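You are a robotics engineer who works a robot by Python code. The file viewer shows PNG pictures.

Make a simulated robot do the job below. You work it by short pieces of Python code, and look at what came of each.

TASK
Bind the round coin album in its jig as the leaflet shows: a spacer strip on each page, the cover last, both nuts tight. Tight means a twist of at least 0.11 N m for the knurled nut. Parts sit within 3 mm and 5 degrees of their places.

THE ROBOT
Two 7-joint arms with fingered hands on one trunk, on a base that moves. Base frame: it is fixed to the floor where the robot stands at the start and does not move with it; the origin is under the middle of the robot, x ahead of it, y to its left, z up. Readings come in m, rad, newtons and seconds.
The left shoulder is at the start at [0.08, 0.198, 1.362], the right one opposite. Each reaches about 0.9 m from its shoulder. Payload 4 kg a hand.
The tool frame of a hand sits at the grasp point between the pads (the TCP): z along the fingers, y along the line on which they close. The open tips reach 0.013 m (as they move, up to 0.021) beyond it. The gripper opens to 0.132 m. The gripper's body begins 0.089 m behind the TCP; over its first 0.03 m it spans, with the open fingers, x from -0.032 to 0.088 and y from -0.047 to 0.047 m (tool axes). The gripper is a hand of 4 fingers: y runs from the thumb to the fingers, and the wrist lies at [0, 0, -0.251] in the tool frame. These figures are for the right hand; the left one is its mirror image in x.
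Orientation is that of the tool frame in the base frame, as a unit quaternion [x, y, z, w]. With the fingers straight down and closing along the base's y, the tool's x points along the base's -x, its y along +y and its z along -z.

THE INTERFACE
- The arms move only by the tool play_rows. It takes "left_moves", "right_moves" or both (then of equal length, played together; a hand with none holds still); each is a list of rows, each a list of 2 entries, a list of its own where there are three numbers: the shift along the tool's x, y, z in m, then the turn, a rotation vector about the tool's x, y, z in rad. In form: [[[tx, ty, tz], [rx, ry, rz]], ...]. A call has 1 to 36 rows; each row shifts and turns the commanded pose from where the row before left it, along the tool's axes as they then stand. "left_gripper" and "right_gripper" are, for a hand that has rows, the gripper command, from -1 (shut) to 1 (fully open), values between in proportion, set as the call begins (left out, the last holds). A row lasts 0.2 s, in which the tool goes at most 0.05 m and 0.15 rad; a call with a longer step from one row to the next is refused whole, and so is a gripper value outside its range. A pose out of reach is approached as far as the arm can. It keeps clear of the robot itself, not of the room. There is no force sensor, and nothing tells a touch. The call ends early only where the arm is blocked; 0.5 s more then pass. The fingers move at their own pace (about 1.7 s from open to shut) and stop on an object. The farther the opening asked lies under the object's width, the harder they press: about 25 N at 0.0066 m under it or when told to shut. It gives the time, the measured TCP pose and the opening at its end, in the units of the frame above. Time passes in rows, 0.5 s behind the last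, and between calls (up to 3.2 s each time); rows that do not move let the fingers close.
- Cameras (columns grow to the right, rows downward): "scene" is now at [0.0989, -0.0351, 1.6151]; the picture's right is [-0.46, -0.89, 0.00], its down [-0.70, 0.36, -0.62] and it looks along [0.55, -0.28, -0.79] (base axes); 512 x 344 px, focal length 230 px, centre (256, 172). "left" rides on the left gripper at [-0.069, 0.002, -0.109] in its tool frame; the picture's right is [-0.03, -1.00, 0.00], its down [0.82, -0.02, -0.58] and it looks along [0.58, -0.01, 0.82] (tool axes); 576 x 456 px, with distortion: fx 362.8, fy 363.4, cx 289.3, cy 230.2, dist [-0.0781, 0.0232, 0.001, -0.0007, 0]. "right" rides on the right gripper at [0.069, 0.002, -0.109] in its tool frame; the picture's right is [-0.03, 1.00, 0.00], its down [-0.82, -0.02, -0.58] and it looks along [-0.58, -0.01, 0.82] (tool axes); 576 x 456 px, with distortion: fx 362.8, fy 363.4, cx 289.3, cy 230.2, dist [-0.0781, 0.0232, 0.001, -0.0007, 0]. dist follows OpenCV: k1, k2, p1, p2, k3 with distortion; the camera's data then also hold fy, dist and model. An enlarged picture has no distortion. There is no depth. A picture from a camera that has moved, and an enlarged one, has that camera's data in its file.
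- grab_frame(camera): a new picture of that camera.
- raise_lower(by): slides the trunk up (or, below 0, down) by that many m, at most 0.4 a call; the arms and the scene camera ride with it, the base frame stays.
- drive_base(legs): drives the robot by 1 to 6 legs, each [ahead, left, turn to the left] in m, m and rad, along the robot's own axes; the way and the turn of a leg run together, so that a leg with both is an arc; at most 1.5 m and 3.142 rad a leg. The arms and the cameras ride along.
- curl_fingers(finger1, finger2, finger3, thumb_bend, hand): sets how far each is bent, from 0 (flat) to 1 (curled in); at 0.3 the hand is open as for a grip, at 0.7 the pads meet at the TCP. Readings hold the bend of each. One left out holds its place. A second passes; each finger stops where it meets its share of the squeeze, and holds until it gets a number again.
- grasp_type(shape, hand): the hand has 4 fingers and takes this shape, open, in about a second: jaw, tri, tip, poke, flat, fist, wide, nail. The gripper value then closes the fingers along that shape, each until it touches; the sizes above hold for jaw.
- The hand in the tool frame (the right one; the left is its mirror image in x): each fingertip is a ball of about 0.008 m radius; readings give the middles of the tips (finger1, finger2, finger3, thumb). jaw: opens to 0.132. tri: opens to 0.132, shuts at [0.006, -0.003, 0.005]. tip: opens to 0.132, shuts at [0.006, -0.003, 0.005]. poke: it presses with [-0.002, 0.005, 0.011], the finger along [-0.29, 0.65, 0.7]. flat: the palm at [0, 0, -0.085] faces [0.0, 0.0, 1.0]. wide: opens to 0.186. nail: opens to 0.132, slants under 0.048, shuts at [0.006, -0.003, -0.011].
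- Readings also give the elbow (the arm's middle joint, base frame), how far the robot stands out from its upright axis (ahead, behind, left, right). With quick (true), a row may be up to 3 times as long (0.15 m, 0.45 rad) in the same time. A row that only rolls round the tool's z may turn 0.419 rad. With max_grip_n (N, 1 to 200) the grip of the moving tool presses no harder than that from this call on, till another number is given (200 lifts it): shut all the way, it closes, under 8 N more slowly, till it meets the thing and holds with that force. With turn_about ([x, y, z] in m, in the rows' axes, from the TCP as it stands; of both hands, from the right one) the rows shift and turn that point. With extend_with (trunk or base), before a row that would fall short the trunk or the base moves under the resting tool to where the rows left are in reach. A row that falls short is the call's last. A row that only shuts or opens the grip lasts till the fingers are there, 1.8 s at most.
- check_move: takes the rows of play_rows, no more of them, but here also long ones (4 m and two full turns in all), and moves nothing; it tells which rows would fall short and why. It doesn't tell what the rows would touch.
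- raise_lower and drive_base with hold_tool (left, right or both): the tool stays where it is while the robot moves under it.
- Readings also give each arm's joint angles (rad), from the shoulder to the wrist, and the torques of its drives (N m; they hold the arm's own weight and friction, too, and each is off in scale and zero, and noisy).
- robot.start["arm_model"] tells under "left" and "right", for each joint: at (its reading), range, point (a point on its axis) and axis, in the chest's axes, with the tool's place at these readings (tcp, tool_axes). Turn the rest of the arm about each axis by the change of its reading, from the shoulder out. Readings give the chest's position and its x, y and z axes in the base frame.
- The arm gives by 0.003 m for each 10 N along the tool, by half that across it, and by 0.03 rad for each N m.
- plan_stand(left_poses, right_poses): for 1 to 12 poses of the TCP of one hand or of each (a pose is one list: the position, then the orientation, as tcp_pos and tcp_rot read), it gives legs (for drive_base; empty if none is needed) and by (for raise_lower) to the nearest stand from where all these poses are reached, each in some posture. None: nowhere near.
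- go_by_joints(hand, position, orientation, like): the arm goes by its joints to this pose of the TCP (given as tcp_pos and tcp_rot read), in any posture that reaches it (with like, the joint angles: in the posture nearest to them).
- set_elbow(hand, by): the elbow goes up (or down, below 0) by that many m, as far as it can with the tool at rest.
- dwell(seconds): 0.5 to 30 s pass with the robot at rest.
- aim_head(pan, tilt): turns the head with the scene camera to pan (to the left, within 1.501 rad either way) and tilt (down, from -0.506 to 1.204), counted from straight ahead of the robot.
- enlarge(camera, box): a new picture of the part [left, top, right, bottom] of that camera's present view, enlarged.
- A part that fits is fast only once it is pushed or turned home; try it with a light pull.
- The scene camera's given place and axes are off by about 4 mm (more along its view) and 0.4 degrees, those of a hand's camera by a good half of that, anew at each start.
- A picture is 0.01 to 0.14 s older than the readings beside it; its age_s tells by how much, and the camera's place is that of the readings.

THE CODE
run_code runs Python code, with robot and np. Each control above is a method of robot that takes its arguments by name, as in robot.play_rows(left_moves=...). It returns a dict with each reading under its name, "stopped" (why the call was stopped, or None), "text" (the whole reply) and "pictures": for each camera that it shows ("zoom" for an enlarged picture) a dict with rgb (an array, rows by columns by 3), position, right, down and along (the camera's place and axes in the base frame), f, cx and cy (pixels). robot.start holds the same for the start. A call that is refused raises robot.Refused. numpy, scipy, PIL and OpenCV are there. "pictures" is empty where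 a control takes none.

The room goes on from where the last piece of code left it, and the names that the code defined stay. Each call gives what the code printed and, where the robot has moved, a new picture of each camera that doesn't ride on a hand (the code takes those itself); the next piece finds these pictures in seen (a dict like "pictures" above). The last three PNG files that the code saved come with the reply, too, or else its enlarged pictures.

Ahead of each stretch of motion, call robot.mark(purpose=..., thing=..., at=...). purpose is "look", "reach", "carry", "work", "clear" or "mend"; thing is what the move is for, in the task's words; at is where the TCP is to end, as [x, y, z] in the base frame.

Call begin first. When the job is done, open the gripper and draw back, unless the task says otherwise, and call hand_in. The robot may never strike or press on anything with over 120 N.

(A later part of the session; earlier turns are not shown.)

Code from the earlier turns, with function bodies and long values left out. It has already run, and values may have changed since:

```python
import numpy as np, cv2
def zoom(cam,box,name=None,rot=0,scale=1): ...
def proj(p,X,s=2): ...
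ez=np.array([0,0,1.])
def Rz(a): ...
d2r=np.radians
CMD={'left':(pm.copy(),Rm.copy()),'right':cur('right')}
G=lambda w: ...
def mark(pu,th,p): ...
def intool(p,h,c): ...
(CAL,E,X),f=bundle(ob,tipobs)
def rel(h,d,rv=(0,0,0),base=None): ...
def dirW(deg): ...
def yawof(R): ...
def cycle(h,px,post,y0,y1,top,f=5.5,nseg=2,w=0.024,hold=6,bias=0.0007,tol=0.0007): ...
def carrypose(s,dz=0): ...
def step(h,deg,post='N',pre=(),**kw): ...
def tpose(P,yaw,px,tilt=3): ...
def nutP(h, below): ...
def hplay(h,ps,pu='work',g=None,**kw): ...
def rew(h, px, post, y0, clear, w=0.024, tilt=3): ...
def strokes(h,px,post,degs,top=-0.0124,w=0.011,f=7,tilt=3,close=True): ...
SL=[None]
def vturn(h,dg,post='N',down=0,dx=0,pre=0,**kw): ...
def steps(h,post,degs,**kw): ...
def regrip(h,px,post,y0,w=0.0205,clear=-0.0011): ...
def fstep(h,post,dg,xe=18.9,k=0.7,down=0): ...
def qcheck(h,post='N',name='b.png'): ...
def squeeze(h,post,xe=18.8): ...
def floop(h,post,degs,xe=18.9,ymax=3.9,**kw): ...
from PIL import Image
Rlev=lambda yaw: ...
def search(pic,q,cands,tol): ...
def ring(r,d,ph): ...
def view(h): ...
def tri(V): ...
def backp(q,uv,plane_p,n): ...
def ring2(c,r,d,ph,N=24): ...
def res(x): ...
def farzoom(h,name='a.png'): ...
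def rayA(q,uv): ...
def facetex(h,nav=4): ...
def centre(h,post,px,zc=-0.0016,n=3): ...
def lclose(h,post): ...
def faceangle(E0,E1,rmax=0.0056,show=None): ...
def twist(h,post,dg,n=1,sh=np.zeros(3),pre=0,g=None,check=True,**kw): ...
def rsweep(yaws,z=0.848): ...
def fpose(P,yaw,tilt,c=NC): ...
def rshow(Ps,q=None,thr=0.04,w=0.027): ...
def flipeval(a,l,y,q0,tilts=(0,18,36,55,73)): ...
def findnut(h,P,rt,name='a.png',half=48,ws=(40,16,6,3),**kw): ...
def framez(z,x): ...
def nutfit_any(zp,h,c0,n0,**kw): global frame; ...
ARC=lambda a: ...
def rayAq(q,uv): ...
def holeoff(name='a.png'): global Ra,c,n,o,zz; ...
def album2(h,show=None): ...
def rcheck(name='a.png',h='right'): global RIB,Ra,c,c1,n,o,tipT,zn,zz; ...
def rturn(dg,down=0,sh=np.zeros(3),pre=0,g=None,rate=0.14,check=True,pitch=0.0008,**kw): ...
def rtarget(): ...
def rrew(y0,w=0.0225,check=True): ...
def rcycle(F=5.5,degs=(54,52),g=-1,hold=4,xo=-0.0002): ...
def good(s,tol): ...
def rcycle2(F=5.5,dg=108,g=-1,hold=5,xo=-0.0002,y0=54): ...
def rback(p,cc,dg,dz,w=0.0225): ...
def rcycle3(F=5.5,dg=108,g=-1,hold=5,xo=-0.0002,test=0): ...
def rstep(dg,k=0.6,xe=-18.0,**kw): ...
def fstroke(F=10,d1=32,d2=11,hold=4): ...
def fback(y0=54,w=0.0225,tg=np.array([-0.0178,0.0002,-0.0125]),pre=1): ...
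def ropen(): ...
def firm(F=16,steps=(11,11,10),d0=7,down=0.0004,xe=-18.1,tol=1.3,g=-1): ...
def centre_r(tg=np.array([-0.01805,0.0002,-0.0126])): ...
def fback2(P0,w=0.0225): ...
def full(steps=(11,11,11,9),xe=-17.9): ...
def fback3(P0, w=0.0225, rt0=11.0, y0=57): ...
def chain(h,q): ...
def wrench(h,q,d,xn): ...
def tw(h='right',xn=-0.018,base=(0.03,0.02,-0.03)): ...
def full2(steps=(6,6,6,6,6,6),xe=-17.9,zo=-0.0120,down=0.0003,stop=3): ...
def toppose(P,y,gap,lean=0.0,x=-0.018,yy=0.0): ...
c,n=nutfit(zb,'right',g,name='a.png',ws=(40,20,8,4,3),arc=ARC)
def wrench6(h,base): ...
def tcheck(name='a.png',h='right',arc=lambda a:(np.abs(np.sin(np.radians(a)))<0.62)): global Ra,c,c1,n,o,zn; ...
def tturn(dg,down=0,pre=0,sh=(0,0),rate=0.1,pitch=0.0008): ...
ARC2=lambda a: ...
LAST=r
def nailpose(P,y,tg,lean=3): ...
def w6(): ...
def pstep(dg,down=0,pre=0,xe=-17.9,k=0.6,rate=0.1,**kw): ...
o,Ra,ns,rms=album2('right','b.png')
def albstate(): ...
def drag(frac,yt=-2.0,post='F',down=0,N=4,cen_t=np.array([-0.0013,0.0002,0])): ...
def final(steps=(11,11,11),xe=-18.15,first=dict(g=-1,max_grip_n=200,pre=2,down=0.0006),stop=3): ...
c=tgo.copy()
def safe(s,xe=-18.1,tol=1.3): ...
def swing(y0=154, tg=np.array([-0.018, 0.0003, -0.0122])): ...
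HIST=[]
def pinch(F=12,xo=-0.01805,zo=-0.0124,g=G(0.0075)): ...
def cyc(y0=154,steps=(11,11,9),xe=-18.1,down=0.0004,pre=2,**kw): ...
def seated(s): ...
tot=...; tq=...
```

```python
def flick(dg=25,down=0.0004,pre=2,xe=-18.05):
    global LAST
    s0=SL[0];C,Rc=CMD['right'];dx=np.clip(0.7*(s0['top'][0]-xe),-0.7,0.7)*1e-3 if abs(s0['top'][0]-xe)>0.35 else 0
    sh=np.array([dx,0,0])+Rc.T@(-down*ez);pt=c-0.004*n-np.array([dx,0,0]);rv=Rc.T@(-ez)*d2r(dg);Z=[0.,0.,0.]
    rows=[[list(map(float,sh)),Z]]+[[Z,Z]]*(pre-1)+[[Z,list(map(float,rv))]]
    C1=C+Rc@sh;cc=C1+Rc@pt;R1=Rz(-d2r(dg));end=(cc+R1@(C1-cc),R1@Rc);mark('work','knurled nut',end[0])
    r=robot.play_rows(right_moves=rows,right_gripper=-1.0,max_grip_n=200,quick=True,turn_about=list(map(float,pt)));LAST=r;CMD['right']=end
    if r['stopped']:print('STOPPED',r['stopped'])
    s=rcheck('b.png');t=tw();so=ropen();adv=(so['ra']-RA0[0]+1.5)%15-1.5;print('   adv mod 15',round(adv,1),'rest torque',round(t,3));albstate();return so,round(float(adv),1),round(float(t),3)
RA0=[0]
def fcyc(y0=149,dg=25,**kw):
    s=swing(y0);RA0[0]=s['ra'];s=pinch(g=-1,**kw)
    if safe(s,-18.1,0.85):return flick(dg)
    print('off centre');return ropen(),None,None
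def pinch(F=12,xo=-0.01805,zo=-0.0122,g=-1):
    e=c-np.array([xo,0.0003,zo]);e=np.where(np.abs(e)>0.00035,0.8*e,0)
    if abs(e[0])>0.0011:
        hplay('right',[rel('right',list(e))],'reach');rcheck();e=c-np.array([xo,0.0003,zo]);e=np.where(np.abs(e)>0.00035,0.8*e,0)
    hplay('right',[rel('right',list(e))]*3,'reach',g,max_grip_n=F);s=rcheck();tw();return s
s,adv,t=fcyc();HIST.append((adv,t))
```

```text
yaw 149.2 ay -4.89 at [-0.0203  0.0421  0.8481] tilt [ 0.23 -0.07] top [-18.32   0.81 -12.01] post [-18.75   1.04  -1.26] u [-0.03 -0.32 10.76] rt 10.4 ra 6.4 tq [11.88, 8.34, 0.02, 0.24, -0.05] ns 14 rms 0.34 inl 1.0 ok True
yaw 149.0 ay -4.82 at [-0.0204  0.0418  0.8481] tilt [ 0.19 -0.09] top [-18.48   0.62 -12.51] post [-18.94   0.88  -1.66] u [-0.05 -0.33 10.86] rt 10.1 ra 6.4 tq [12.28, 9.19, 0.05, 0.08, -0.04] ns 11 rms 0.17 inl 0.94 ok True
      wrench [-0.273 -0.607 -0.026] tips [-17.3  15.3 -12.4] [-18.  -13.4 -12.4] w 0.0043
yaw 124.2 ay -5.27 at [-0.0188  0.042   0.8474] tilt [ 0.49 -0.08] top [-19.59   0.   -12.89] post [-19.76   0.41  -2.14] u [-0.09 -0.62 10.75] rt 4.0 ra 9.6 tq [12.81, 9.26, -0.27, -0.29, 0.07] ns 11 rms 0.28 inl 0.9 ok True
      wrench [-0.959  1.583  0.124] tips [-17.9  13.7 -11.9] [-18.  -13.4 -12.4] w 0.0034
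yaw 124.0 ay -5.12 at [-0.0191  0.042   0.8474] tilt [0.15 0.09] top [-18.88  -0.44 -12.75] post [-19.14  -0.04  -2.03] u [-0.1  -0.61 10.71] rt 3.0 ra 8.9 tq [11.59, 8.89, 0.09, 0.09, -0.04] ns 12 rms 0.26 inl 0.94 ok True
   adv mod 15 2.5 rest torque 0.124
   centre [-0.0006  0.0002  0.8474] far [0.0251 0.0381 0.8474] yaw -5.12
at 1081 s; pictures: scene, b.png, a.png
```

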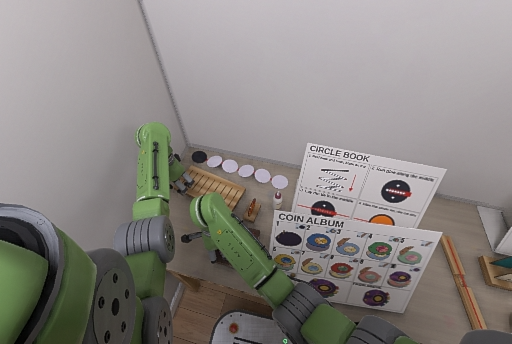

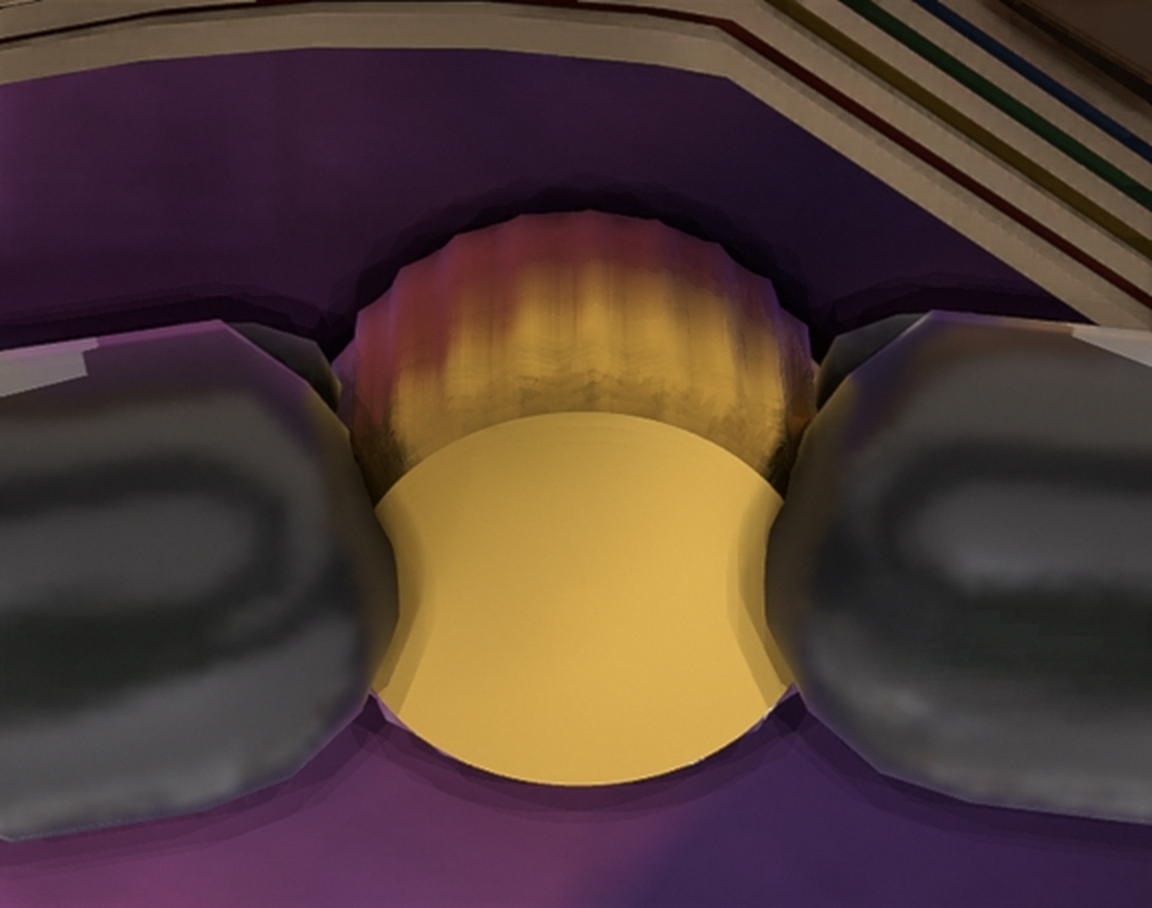

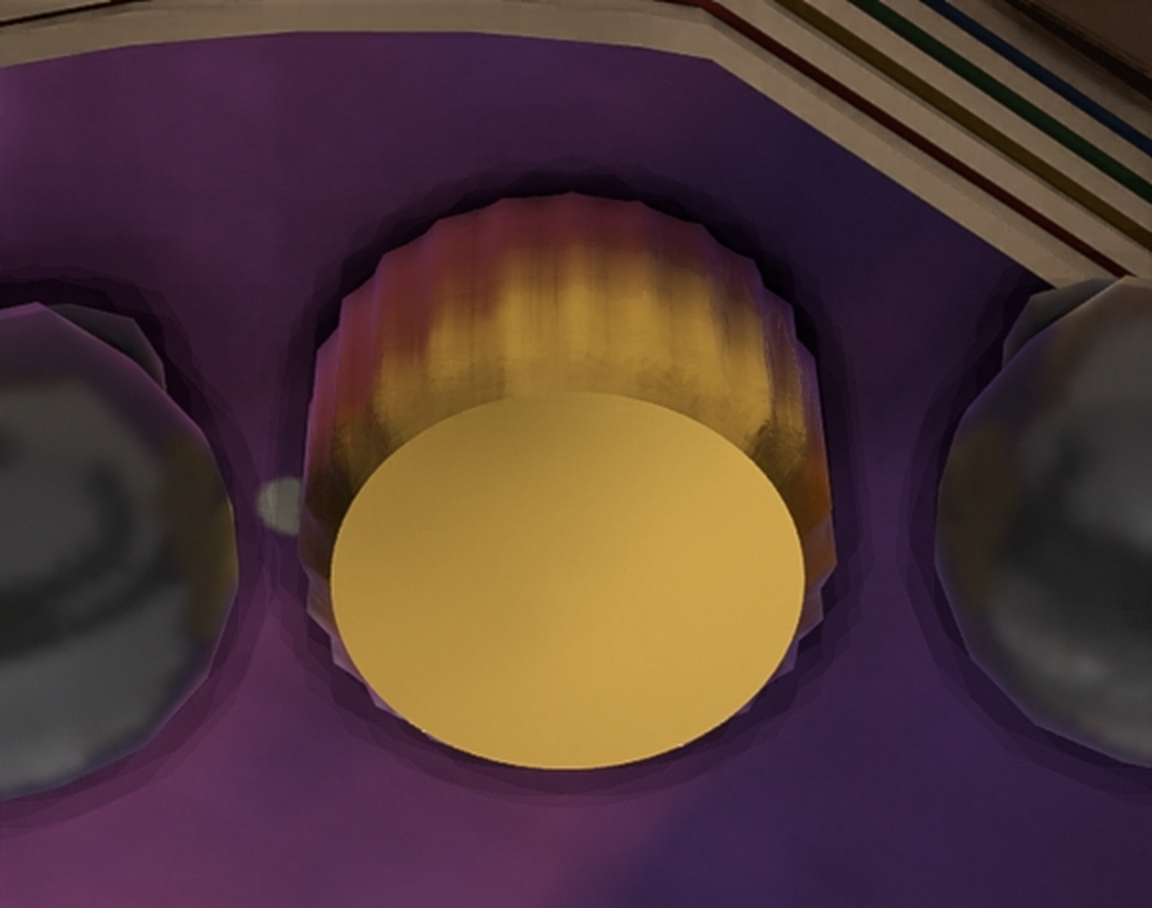

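```python
s,adv,t=fcyc(145,20);HIST.append((adv,t))
```

```text
yaw 145.0 ay -4.26 at [-0.0196  0.0418  0.8464] tilt [0.21 0.07] top [-18.05   0.6  -11.95] post [-18.59   0.88  -1.04] u [-0.14 -0.32 10.92] rt 7.9 ra 8.7 tq [11.83, 8.29, 0.0, 0.18, -0.03] ns 11 rms 0.25 inl 1.0 ok True
yaw 144.7 ay -4.78 at [-0.0199  0.0419  0.8465] tilt [ 0.22 -0.02] top [-17.68   0.2  -12.03] post [-18.12   0.49  -1.19] u [-0.07 -0.36 10.84] rt 8.4 ra 9.0 tq [12.54, 9.06, 0.08, 0.13, -0.06] ns 11 rms 0.24 inl 0.93 ok True
      wrench [-0.229 -0.893 -0.051] tips [-18.1  13.7 -10.4] [-17.9 -14.6 -10.7] w 0.0044
yaw 124.9 ay -6.09 at [-0.0201  0.0419  0.8483] tilt [0.21 0.2 ] top [-16.52   0.33 -12.55] post [-16.69   0.82  -1.78] u [-0.12 -0.74 10.76] rt 5.8 ra 9.8 tq [12.24, 8.72, 0.62, 0.24, 0.09] ns 10 rms 0.16 inl 0.87 ok True
      wrench [2.584 0.248 0.119] tips [-17.2  14.6 -11.8] [-17.9 -13.6 -12.3] w 0.0037
yaw 125.0 ay -5.03 at [-0.0202  0.0424  0.8477] tilt [ 0.11 -0.07] top [-18.05   0.16 -12.38] post [-18.26   0.61  -1.65] u [-0.13 -0.64 10.73] rt 5.0 ra 10.0 tq [11.58, 8.3, 0.08, 0.1, -0.06] ns 12 rms 0.27 inl 0.94 ok True
   adv mod 15 1.3 rest torque 0.119
   centre [-0.0016  0.0006  0.8477] far [0.024  0.0385 0.8477] yaw -5.03
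at 1089 s; pictures: scene, b.png, a.png
```

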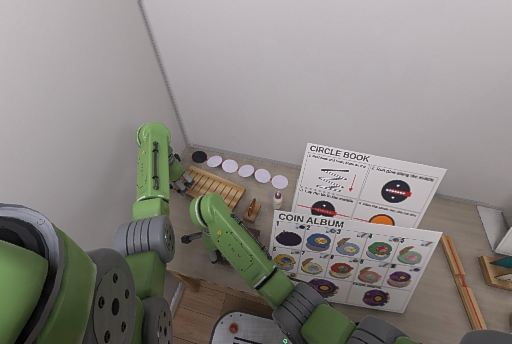

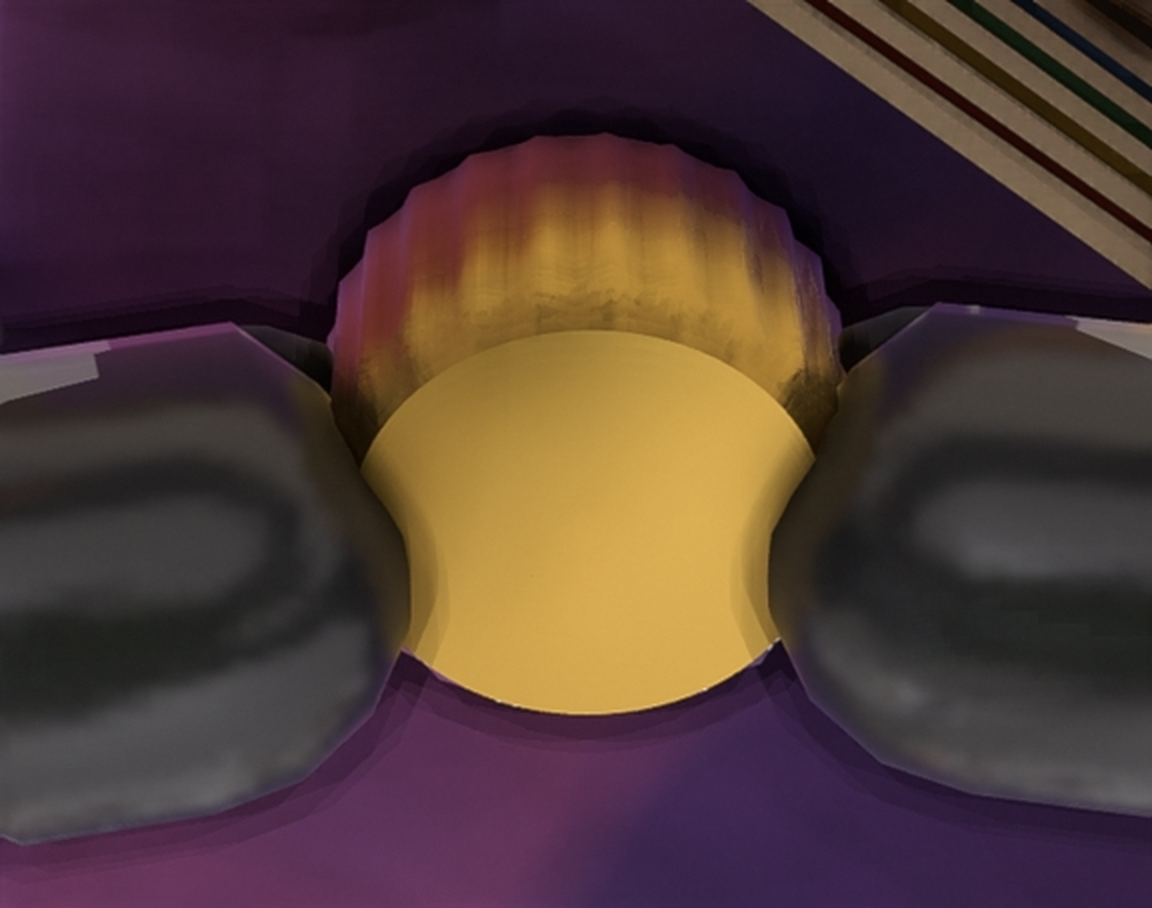

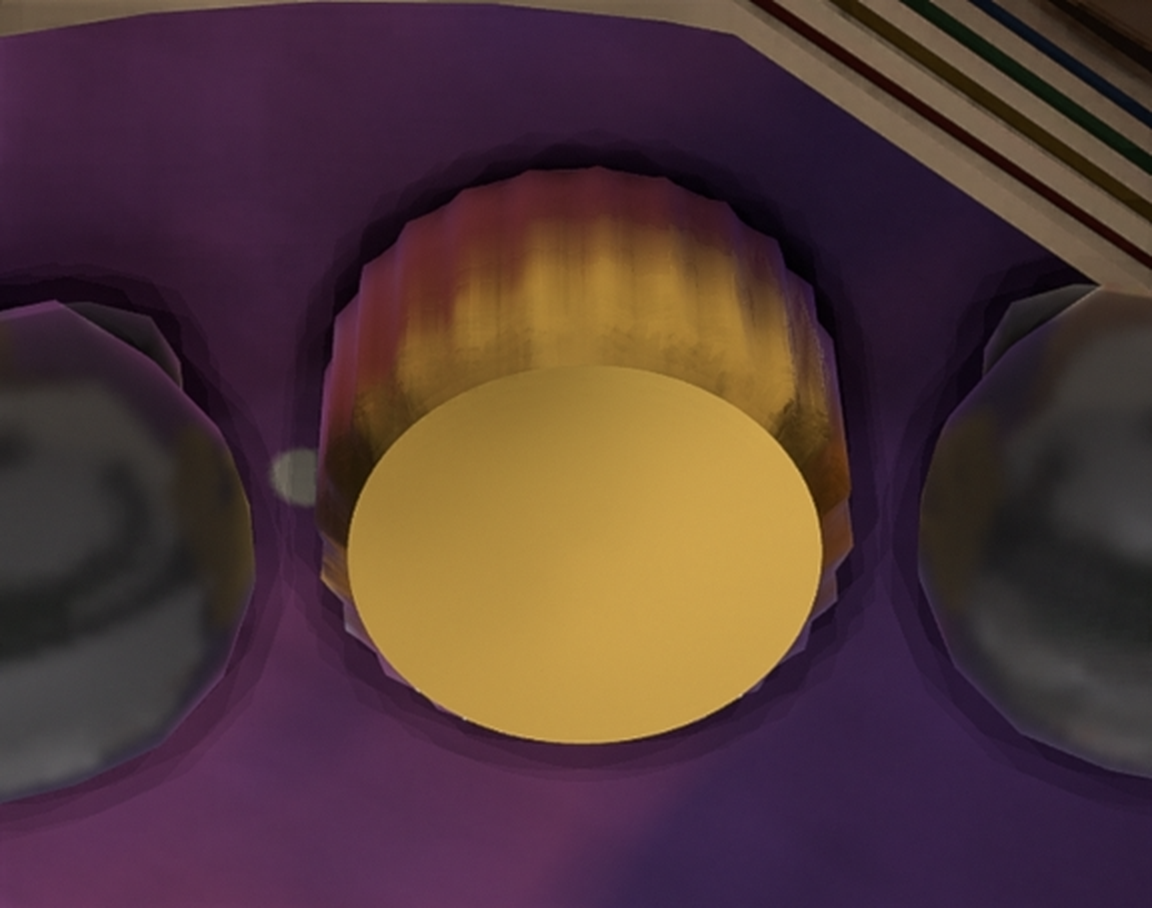

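```python
def toptex(k=6,h='right'):
    ims=[]
    for i in range(k):
        z=zoom(h,[252,236,324,290]);ims.append(np.asarray(z['rgb']).astype(np.float32))
    im=np.mean(ims,0);q=intool(z,h,CAL[h]);N=400;g=np.linspace(-0.0078,0.0078,N);X,Y=np.meshgrid(g,g);P=c+X.ravel()[:,None]*Ra[:,0]+Y.ravel()[:,None]*Ra[:,1]
    uv=proj(q,P,1).astype(np.float32);V=cv2.remap(im,uv[:,0].reshape(N,N),uv[:,1].reshape(N,N),cv2.INTER_LINEAR);L=np.log(V[...,:2].sum(2)+10);m=(X**2+Y**2<0.0075**2).astype(np.float32)
    lo=cv2.GaussianBlur(L*m,(0,0),14)/np.maximum(cv2.GaussianBlur(m,(0,0),14),1e-3);hp=cv2.GaussianBlur((L-lo)*m,(0,0),1.0)
    print(np.std(ims[0]-ims[1]),hp.std());return hp
hp=toptex();Image.fromarray(np.clip(128+hp/hp.std()*45,0,255).astype(np.uint8)).resize((900,900),Image.LANCZOS).save('a.png');TEX=[hp]
```

```text
1.589446 0.0032908504
at 1089 s; pictures: a.png
```

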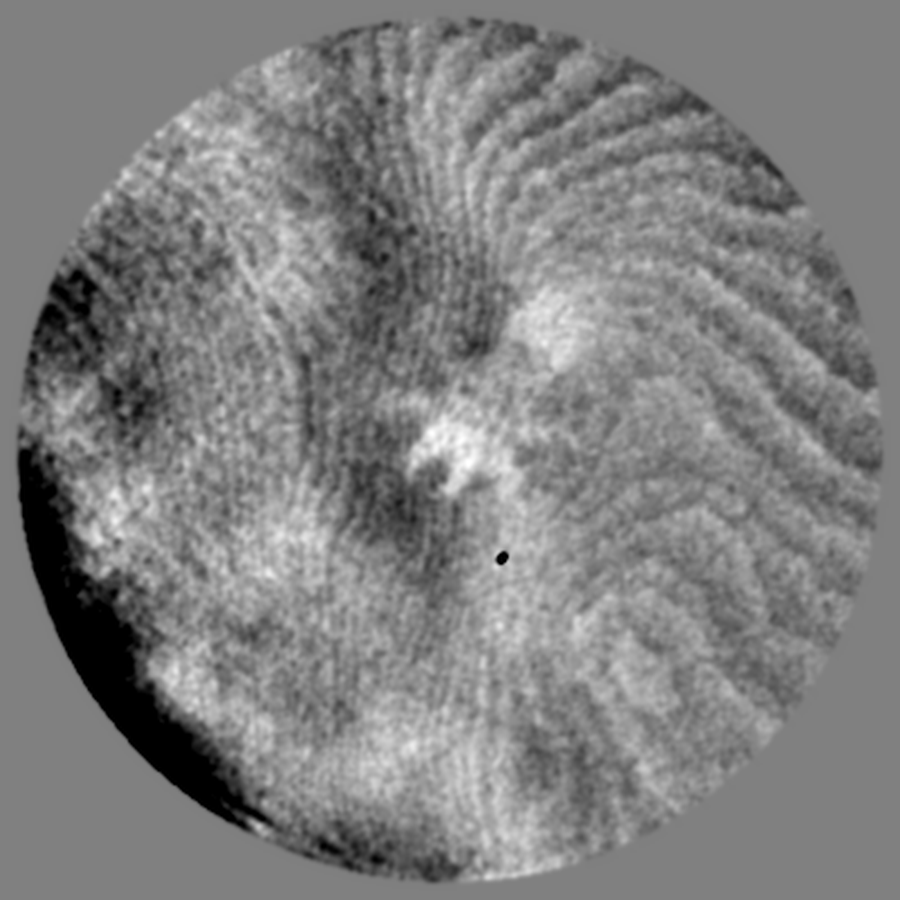

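```python
s,adv,t=fcyc(149.5,25);HIST.append((adv,t))
hp=toptex();TEX.append(hp)
def texcorr(a,b):
    N=400;g=np.linspace(-1,1,N);X,Y=np.meshgrid(g,g);m=(X**2+Y**2<0.8**2)&(X**2+Y**2>0.12**2);f=lambda x:np.clip(cv2.GaussianBlur(x,(0,0),3),-0.006,0.006);a=f(a);b=f(b);out=[]
    for d in range(-30,31,2):
        M=cv2.getRotationMatrix2D((199.5,199.5),d,1);out.append((d,round(float(np.corrcoef(cv2.warpAffine(a,M,(N,N))[m],b[m])[0,1]),2)))
    print(out)
texcorr(TEX[-2],TEX[-1])
Image.fromarray(np.clip(128+np.hstack([cv2.GaussianBlur(x,(0,0),2) for x in TEX[-2:]])/0.003*45,0,255).astype(np.uint8)).resize((1400,700),Image.LANCZOS).save('s.png')
```

```text
yaw 149.7 ay -4.67 at [-0.0184  0.0425  0.8482] tilt [ 0.05 -0.22] top [-18.14   1.38 -13.03] post [-18.66   1.57  -2.22] u [-0.07 -0.28 10.82] rt 14.1 ra 9.8 tq [11.95, 8.59, 0.03, 0.19, -0.04] ns 14 rms 0.27 inl 1.0 ok True
yaw 149.5 ay -4.89 at [-0.0195  0.0435  0.8476] tilt [ 0.25 -0.11] top [-17.65   0.18 -12.57] post [-18.07   0.38  -1.81] u [-0.01 -0.34 10.77] rt 14.0 ra 9.7 tq [11.98, 8.88, 0.06, 0.19, -0.04] ns 12 rms 0.26 inl 1.0 ok True
      wrench [-0.22  -1.32  -0.039] tips [-17.6  15.8 -10.5] [-17.9 -16.   -9.6] w 0.0082
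yaw 124.4 ay -5.89 at [-0.021   0.0427  0.8479] tilt [0.04 0.05] top [-16.77  -0.07 -12.9 ] post [-16.79   0.48  -2.19] u [-0.06 -0.83 10.69] rt 6.1 ra 10.9 tq [13.28, 10.17, 0.57, 0.21, 0.07] ns 9 rms 0.23 inl 0.89 ok True
      wrench [2.34  0.234 0.099] tips [-18.2  14.6 -12.1] [-17.8 -14.6 -12.5] w 0.0036
yaw 124.4 ay -5.04 at [-0.0201  0.0415  0.8462] tilt [0.27 0.03] top [-18.27  -0.3  -11.35] post [-18.36   0.13  -0.66] u [-0.07 -0.7  10.68] rt 5.0 ra 10.6 tq [11.8, 8.69, 0.05, 0.12, -0.05] ns 12 rms 0.2 inl 0.94 ok True
   adv mod 15 0.8 rest torque 0.099
   centre [-0.0015 -0.0003  0.8462] far [0.0242 0.0376 0.8462] yaw -5.04
1.1785856 0.0032518588
[(-30, 0.11), (-28, 0.11), (-26, 0.11), (-24, 0.13), (-22, 0.16), (-20, 0.19), (-18, 0.23), (-16, 0.28), (-14, 0.35), (-12, 0.42), (-10, 0.51), (-8, 0.61), (-6, 0.7), (-4, 0.77), (-2, 0.81), (0, 0.82), (2, 0.81), (4, 0.77), (6, 0.71), (8, 0.63), (10, 0.53), (12, 0.43), (14, 0.34), (16, 0.27), (18, 0.2), (20, 0.16), (22, 0.13), (24, 0.12), (26, 0.12), (28, 0.12), (30, 0.12)]
at 1094 s; pictures: scene, b.png, a.png, s.png
```

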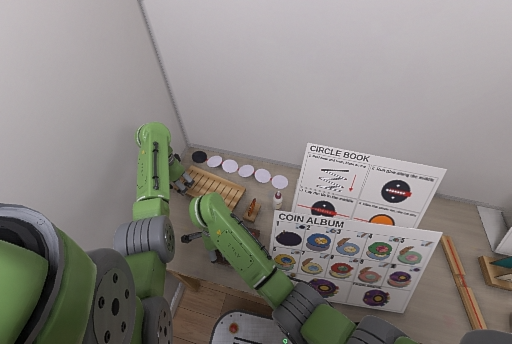

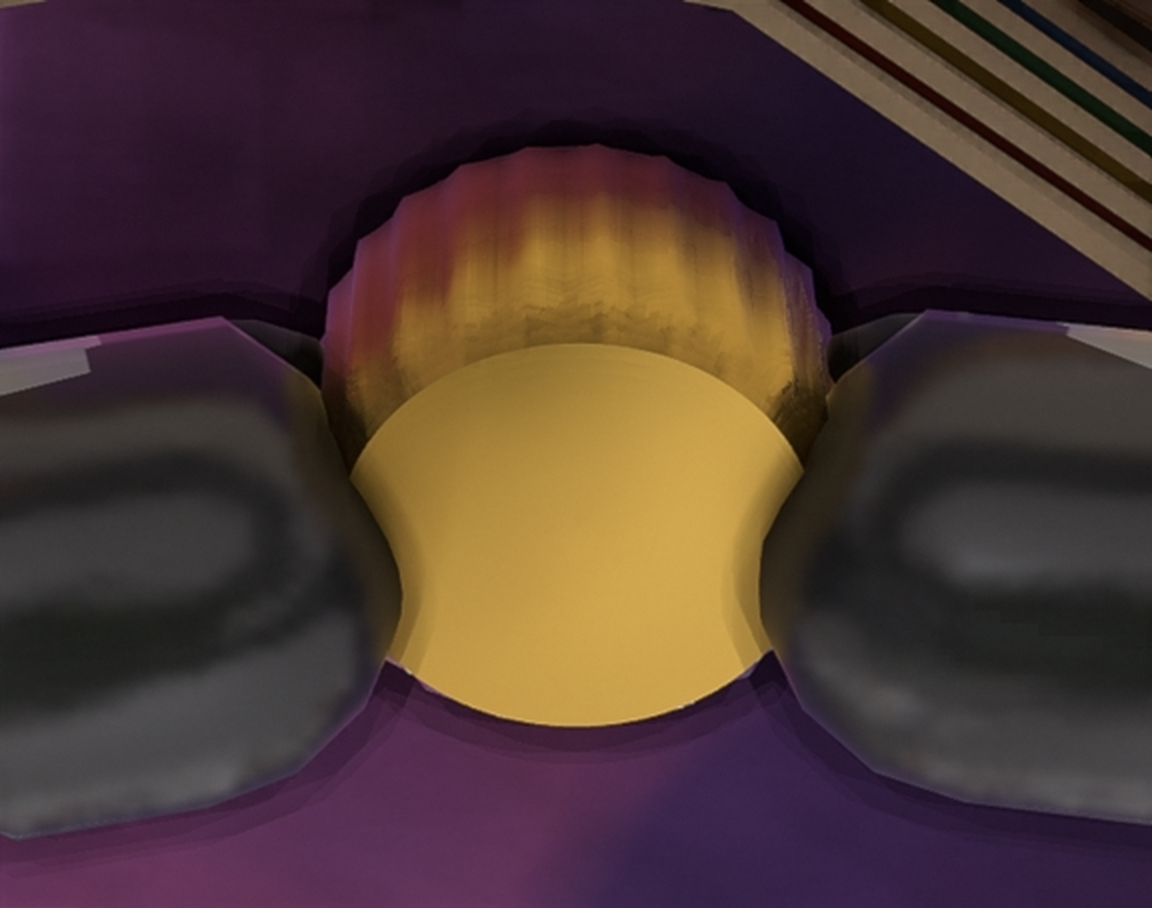

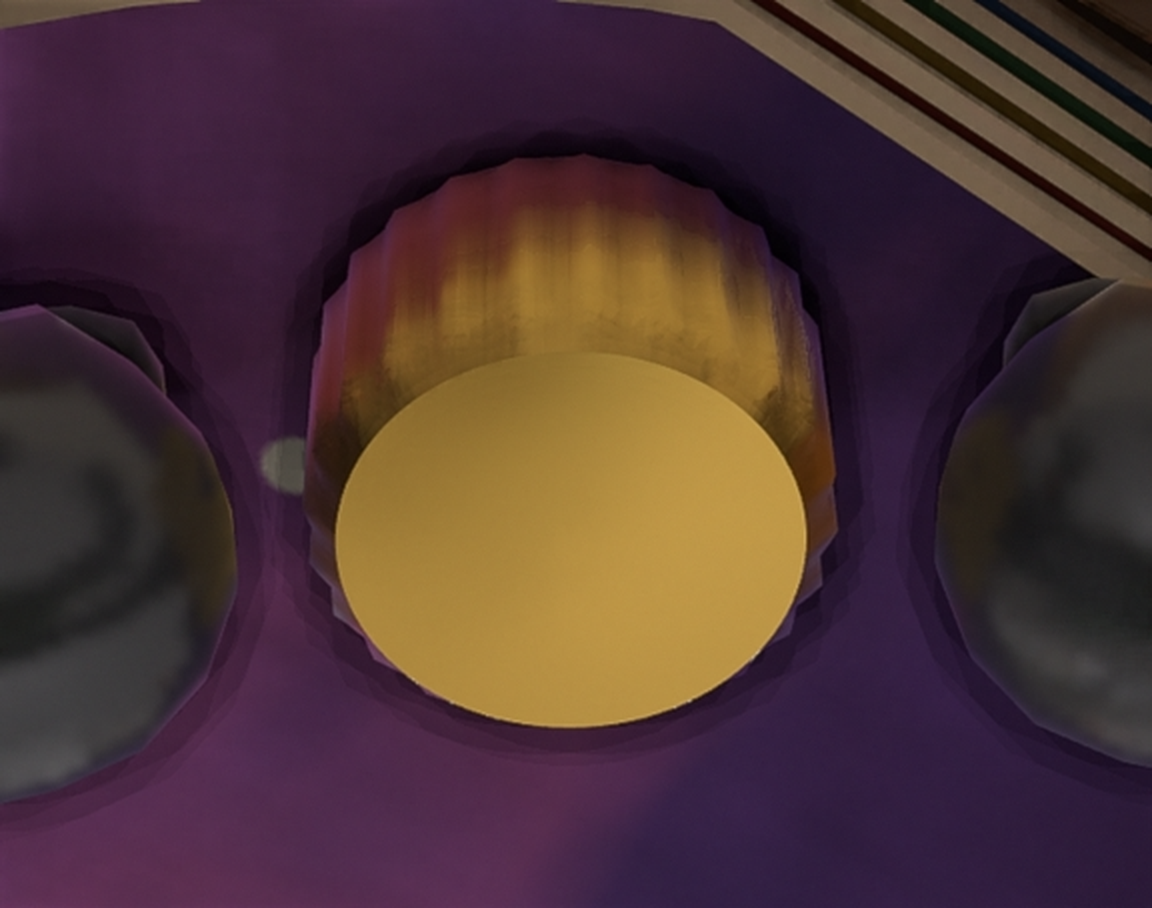

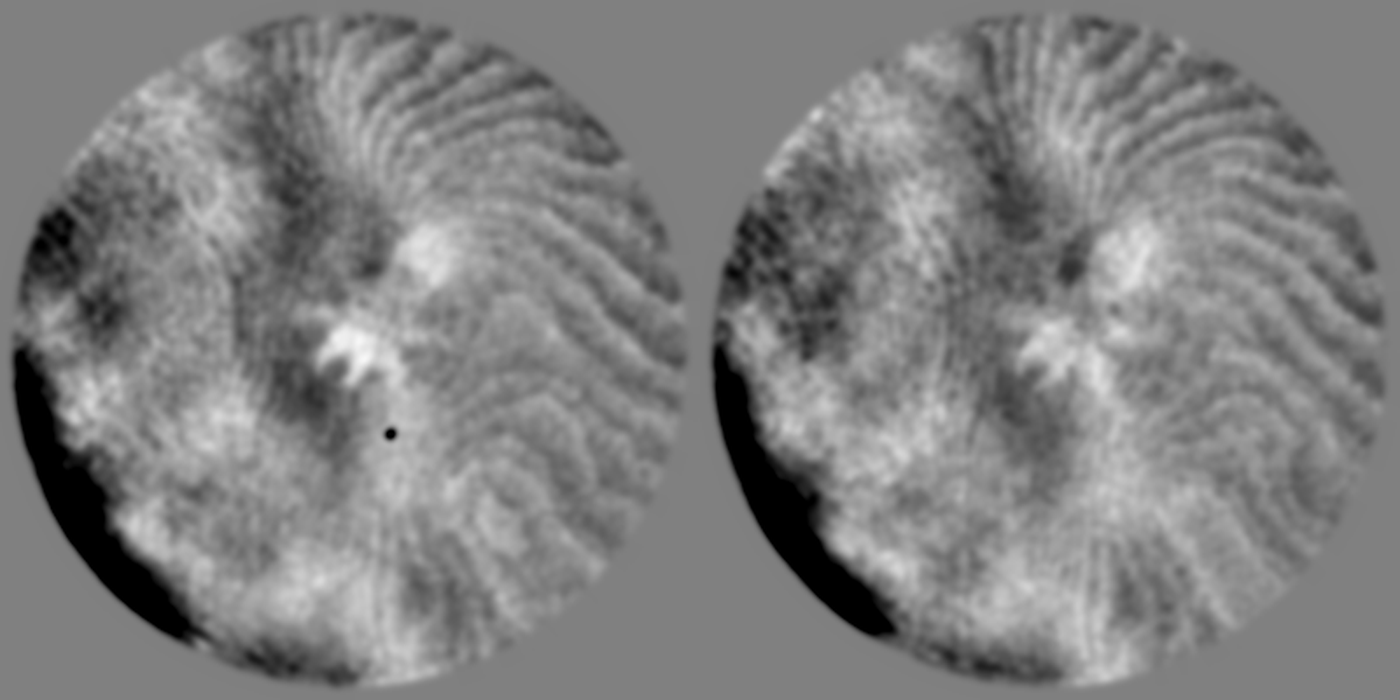

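```python
TQ0=np.array([0.95,8.6,11.8,8.55,0.05,0.15,-0.035])
def release(lift):
    C,Rc=CMD['right'];up=ez+0.25*dirW(50)
    hplay('right',[(C+0.35*lift*up,Rc),(C+0.8*lift*up,Rc),(C+lift*up,Rc)],'work',G(0.0225),max_grip_n=200);c[2]=-0.012;return rcheck()
def pressdown(d,xe=-18.0):
    s0=SL[0];dx=np.clip(0.7*(s0['top'][0]-xe),-1.0,1.0)*1e-3 if abs(s0['top'][0]-xe)>0.35 else 0
    C,Rc=CMD['right'];sh=dx*Rc[:,0]-0.22*d*dirW(50)-d*ez;hplay('right',[(C+sh/2,Rc),(C+sh,Rc)],'work');s=rcheck();s['w']=w6();return s
def pturn(dg,xe=-18.0,rate=0.1):
    s,adv=rstep(dg,xe=xe,k=0.7,rate=rate);s['w']=w6();return s,adv
s=swing(165);s=pinch(F=5.5,zo=-0.0128);hplay('right',[CMD['right']]*2,'reach');s=rcheck();DOWN=0
if safe(s,-18.0,0.9):
    s=pressdown(0.004);DOWN+=0.004
    if safe(s,-18.0,1.3):
        s=pressdown(0.003);DOWN+=0.003
        if safe(s,-18.0,1.3):
            for dg in (10,10,10,10):
                s,adv=pturn(dg)
                if not safe(s,-18.0,1.4) or (adv<2):break
s=release(DOWN+0.0004);albstate()
```

```text
yaw 165.0 ay -4.46 at [-0.02    0.0419  0.8483] tilt [ 0.29 -0.2 ] top [-17.8    0.26 -11.62] post [-18.21   0.38  -1.  ] u [ 0.09 -0.19 10.63] rt 15.0 ra 10.5 tq [11.18, 8.37, 0.01, 0.23, -0.05] ns 13 rms 0.33 inl 1.0 ok True
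yaw 164.8 ay -4.73 at [-0.0205  0.042   0.8477] tilt [ 0.29 -0.14] top [-17.46   0.39 -13.82] post [-18.03   0.54  -3.05] u [-0.07 -0.18 10.78] rt 0.3 ra 10.8 tq [12.11, 8.81, 0.03, 0.2, -0.07] ns 9 rms 0.23 inl 0.99 ok True
      wrench [ 0.087 -1.725 -0.076] tips [-18.   15.8 -10.6] [-18.2 -15.1 -10.8] w 0.005
yaw 164.8 ay -4.73 at [-0.0204  0.0419  0.8475] tilt [ 0.24 -0.08] top [-17.55   0.38 -13.67] post [-18.14   0.51  -2.86] u [-0.07 -0.17 10.82] rt 0.4 ra 10.9 tq [11.94, 8.9, 0.05, 0.15, 0.02] ns 8 rms 0.15 inl 0.98 ok True
yaw 164.9 ay -4.49 at [-0.0209  0.0427  0.8481] tilt [0.02 0.06] top [-17.81   0.46 -15.17] post [-18.44   0.59  -4.25] u [-0.1  -0.18 10.94] rt 15.0 ra 10.6 tq [9.7, 7.42, 0.32, 0.37, 0.01] ns 8 rms 0.22 inl 1.0 ok True
      F6 [0.954 0.466 3.972 0.051] defl [ 1.2 -2.4  2.5] tips [-18.4  15.3 -11.3] [-19.1 -14.1 -12.5] w 0.0051
yaw 164.9 ay -5.04 at [-0.0209  0.0429  0.8475] tilt [0.09 0.21] top [-18.24   0.89 -19.28] post [-18.64   1.51  -8.36] u [ 0.07 -0.71 10.92] rt 4.4 ra 14.5 tq [9.8, 6.85, 0.08, 0.24, -0.02] ns 9 rms 0.37 inl 0.93 ok False
      F6 [-0.015 -0.107  3.7    0.015] defl [ 1.  -2.2  0.9] tips [-18.1  13.2 -13. ] [-18.1 -10.5 -13.3] w 0.0036
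yaw 164.8 ay -5.23 at [-0.0201  0.0412  0.848 ] tilt [ 0.17 -0.22] top [-18.17   1.19 -14.11] post [-18.79   1.44  -3.44] u [-0.14 -0.31 10.69] rt 5.3 ra 0.3 tq [11.94, 8.52, 0.07, 0.13, -0.01] ns 13 rms 0.27 inl 1.0 ok True
   centre [-0.0016 -0.0007  0.848 ] far [0.0241 0.0371 0.848 ] yaw -5.23
at 1100 s; pictures: scene, a.png
```

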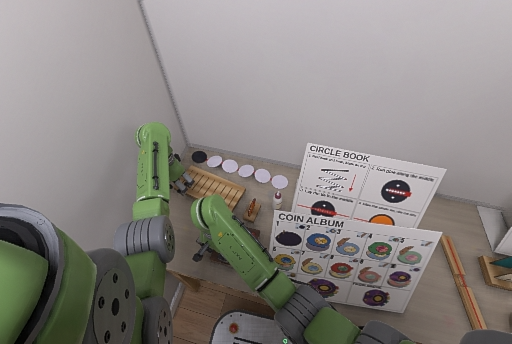

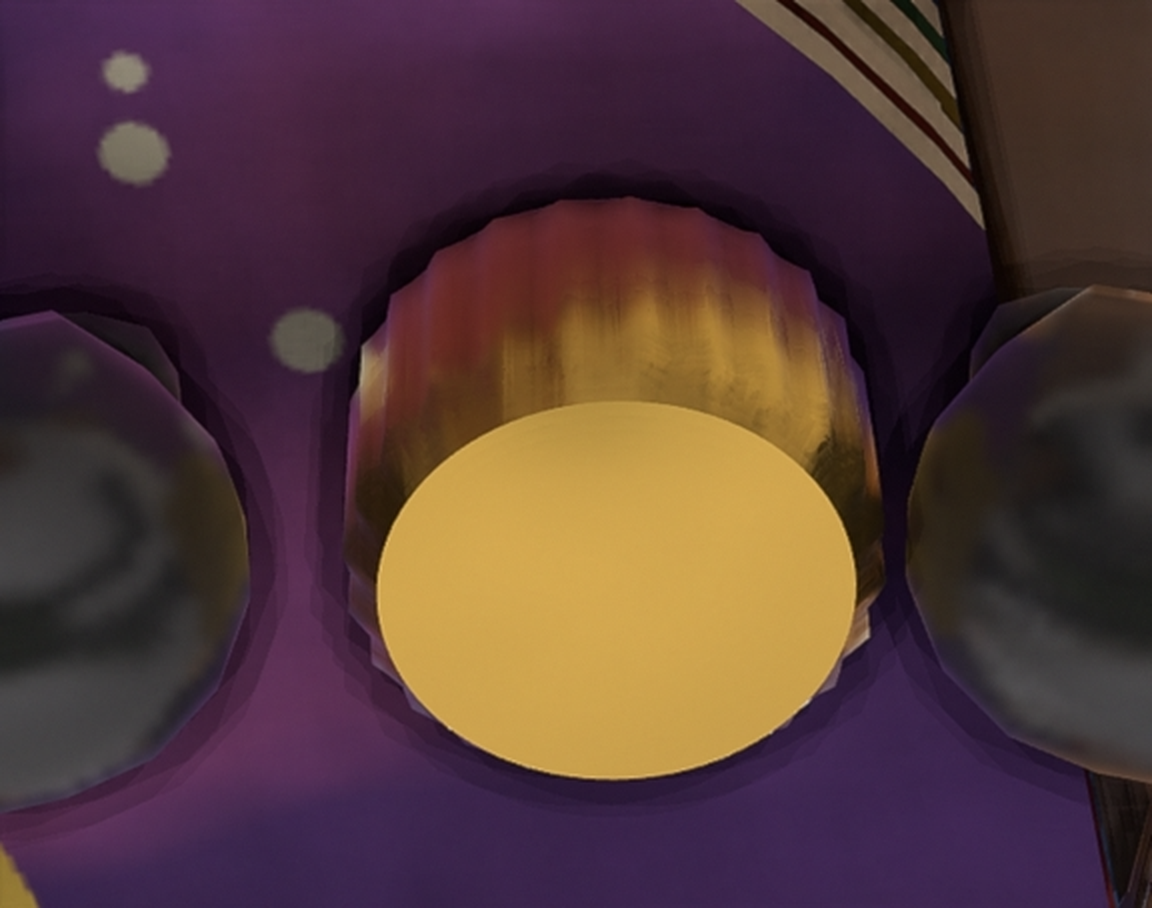

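```python
def safe2(s,xe=-18.0,tol=1.5):
    F=LAST['right_fingertips'];return s['ns']>=5 and s['inl']>0.5 and F[1][1]-F[2][1]>0.0195 and abs(s['top'][0]-xe)<tol and abs(s['ay'])<6.8 and abs(s['tilt'][0]-0.2)<1.3 and abs(s['tilt'][1])<1.3
import shutil
def relieved(steps,d=0.0062):
    s=pinch(F=5.5,zo=-0.0135);tot=0;D=0
    if safe(s,-18.0,0.9):
        s0=s;s=pressdown(d);D=d;shutil.copy('a.png','b.png');print('   turned by itself',round((s['ra']-s0['ra']+7.5)%15-7.5,1))
        for dg in steps:
            if not safe2(s):print('CHANGE');break
            s,adv=pturn(dg);tot+=adv
            if adv<1.5:print('stuck');break
        shutil.copy('a.png','s.png')
    s=release(D+0.0012);albstate();print('total',round(tot,1));return s,tot
s,tot=relieved((10,10,10,10))
```

```text
yaw 164.9 ay -4.55 at [-0.0209  0.0417  0.8479] tilt [ 0.46 -0.06] top [-18.27  -0.08 -13.51] post [-18.87   0.15  -2.87] u [-0.15 -0.31 10.65] rt 4.8 ra 0.4 tq [12.23, 8.79, 0.07, 0.14, -0.02] ns 9 rms 0.25 inl 1.0 ok True
      wrench [ 0.072 -0.866 -0.011] tips [-18.6  15.3 -11. ] [-17.5 -15.2 -11.2] w 0.004
yaw 165.1 ay -4.3 at [-0.0201  0.0422  0.8471] tilt [0.13 0.24] top [-18.98   0.36 -16.88] post [-19.37   0.26  -6.  ] u [ 0.13 -0.12 10.88] rt 4.9 ra 0.6 tq [10.21, 7.36, 0.06, 0.21, -0.03] ns 9 rms 0.32 inl 0.98 ok True
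      F6 [0.041 0.012 3.095 0.004] defl [ 1.2 -1.9  1.1] tips [-17.7  13.6 -12. ] [-18.1 -14.  -11.6] w 0.0035
   turned by itself 0.2
yaw 155.2 ay -5.98 at [-0.0198  0.0426  0.8491] tilt [-0.06  0.36] top [-18.53   0.52 -18.88] post [-19.35   1.94  -7.83] u [-0.63 -1.38 11.07] rt 3.8 ra 7.7 tq [10.77, 7.88, -0.04, 0.21, 0.04] ns 11 rms 0.26 inl 0.89 ok True
   slip (mod 15) 1.1 adv (mod 15) 7.1 of 10 t 1103.8
      F6 [-0.34  -0.388  1.172  0.07 ] defl [ 0.1 -0.6  1.4] tips [-18.6  12.  -12.9] [-18.4 -12.6 -14.5] w 0.003
yaw 145.3 ay -5.92 at [-0.0192  0.0421  0.8484] tilt [0.3  0.38] top [-17.31   0.74 -18.08] post [-17.34   1.01  -7.6 ] u [ 0.26 -0.65 10.46] rt 1.7 ra 0.6 tq [10.45, 7.09, 0.36, 0.69, 0.19] ns 11 rms 0.36 inl 0.93 ok False
   slip (mod 15) 2.1 adv (mod 15) 7.9 of 10 t 1104.9
      F6 [ 1.3   -1.13   2.051  0.205] defl [ 2.2 -1.4  1. ] tips [-18.6  12.  -12.9] [-17.7 -11.3 -12.5] w 0.0017
yaw 136.0 ay -6.06 at [-0.0194  0.0422  0.8482] tilt [ 0.35 -0.11] top [-18.18   0.76 -18.64] post [-18.45   1.5   -7.91] u [-0.35 -0.8  10.72] rt 7.9 ra 0.9 tq [10.44, 7.37, 0.08, 0.72, 0.33] ns 8 rms 0.34 inl 0.96 ok True
   slip (mod 15) 8.8 adv (mod 15) 0.3 of 10 t 1106.0
      F6 [-0.007 -1.861  0.721  0.333] defl [ 1.1 -1.   0.3] tips [-18.2  12.9 -13.4] [-18.4 -11.2 -12.9] w 0.0019
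stuck
yaw 135.1 ay -6.76 at [-0.0197  0.0433  0.8498] tilt [ 0.54 -0.97] top [-19.24  -0.19 -12.52] post [-19.43   0.41  -1.66] u [-0.21 -0.62 10.86] rt 7.9 ra 1.1 tq [11.75, 8.46, 0.0, 0.16, 0.0] ns 9 rms 0.33 inl 0.99 ok True
   centre [-0.0023  0.001   0.8498] far [0.0244 0.0381 0.8498] yaw -6.76
total 15.3
at 1107 s; pictures: scene, b.png, s.png, a.png
```

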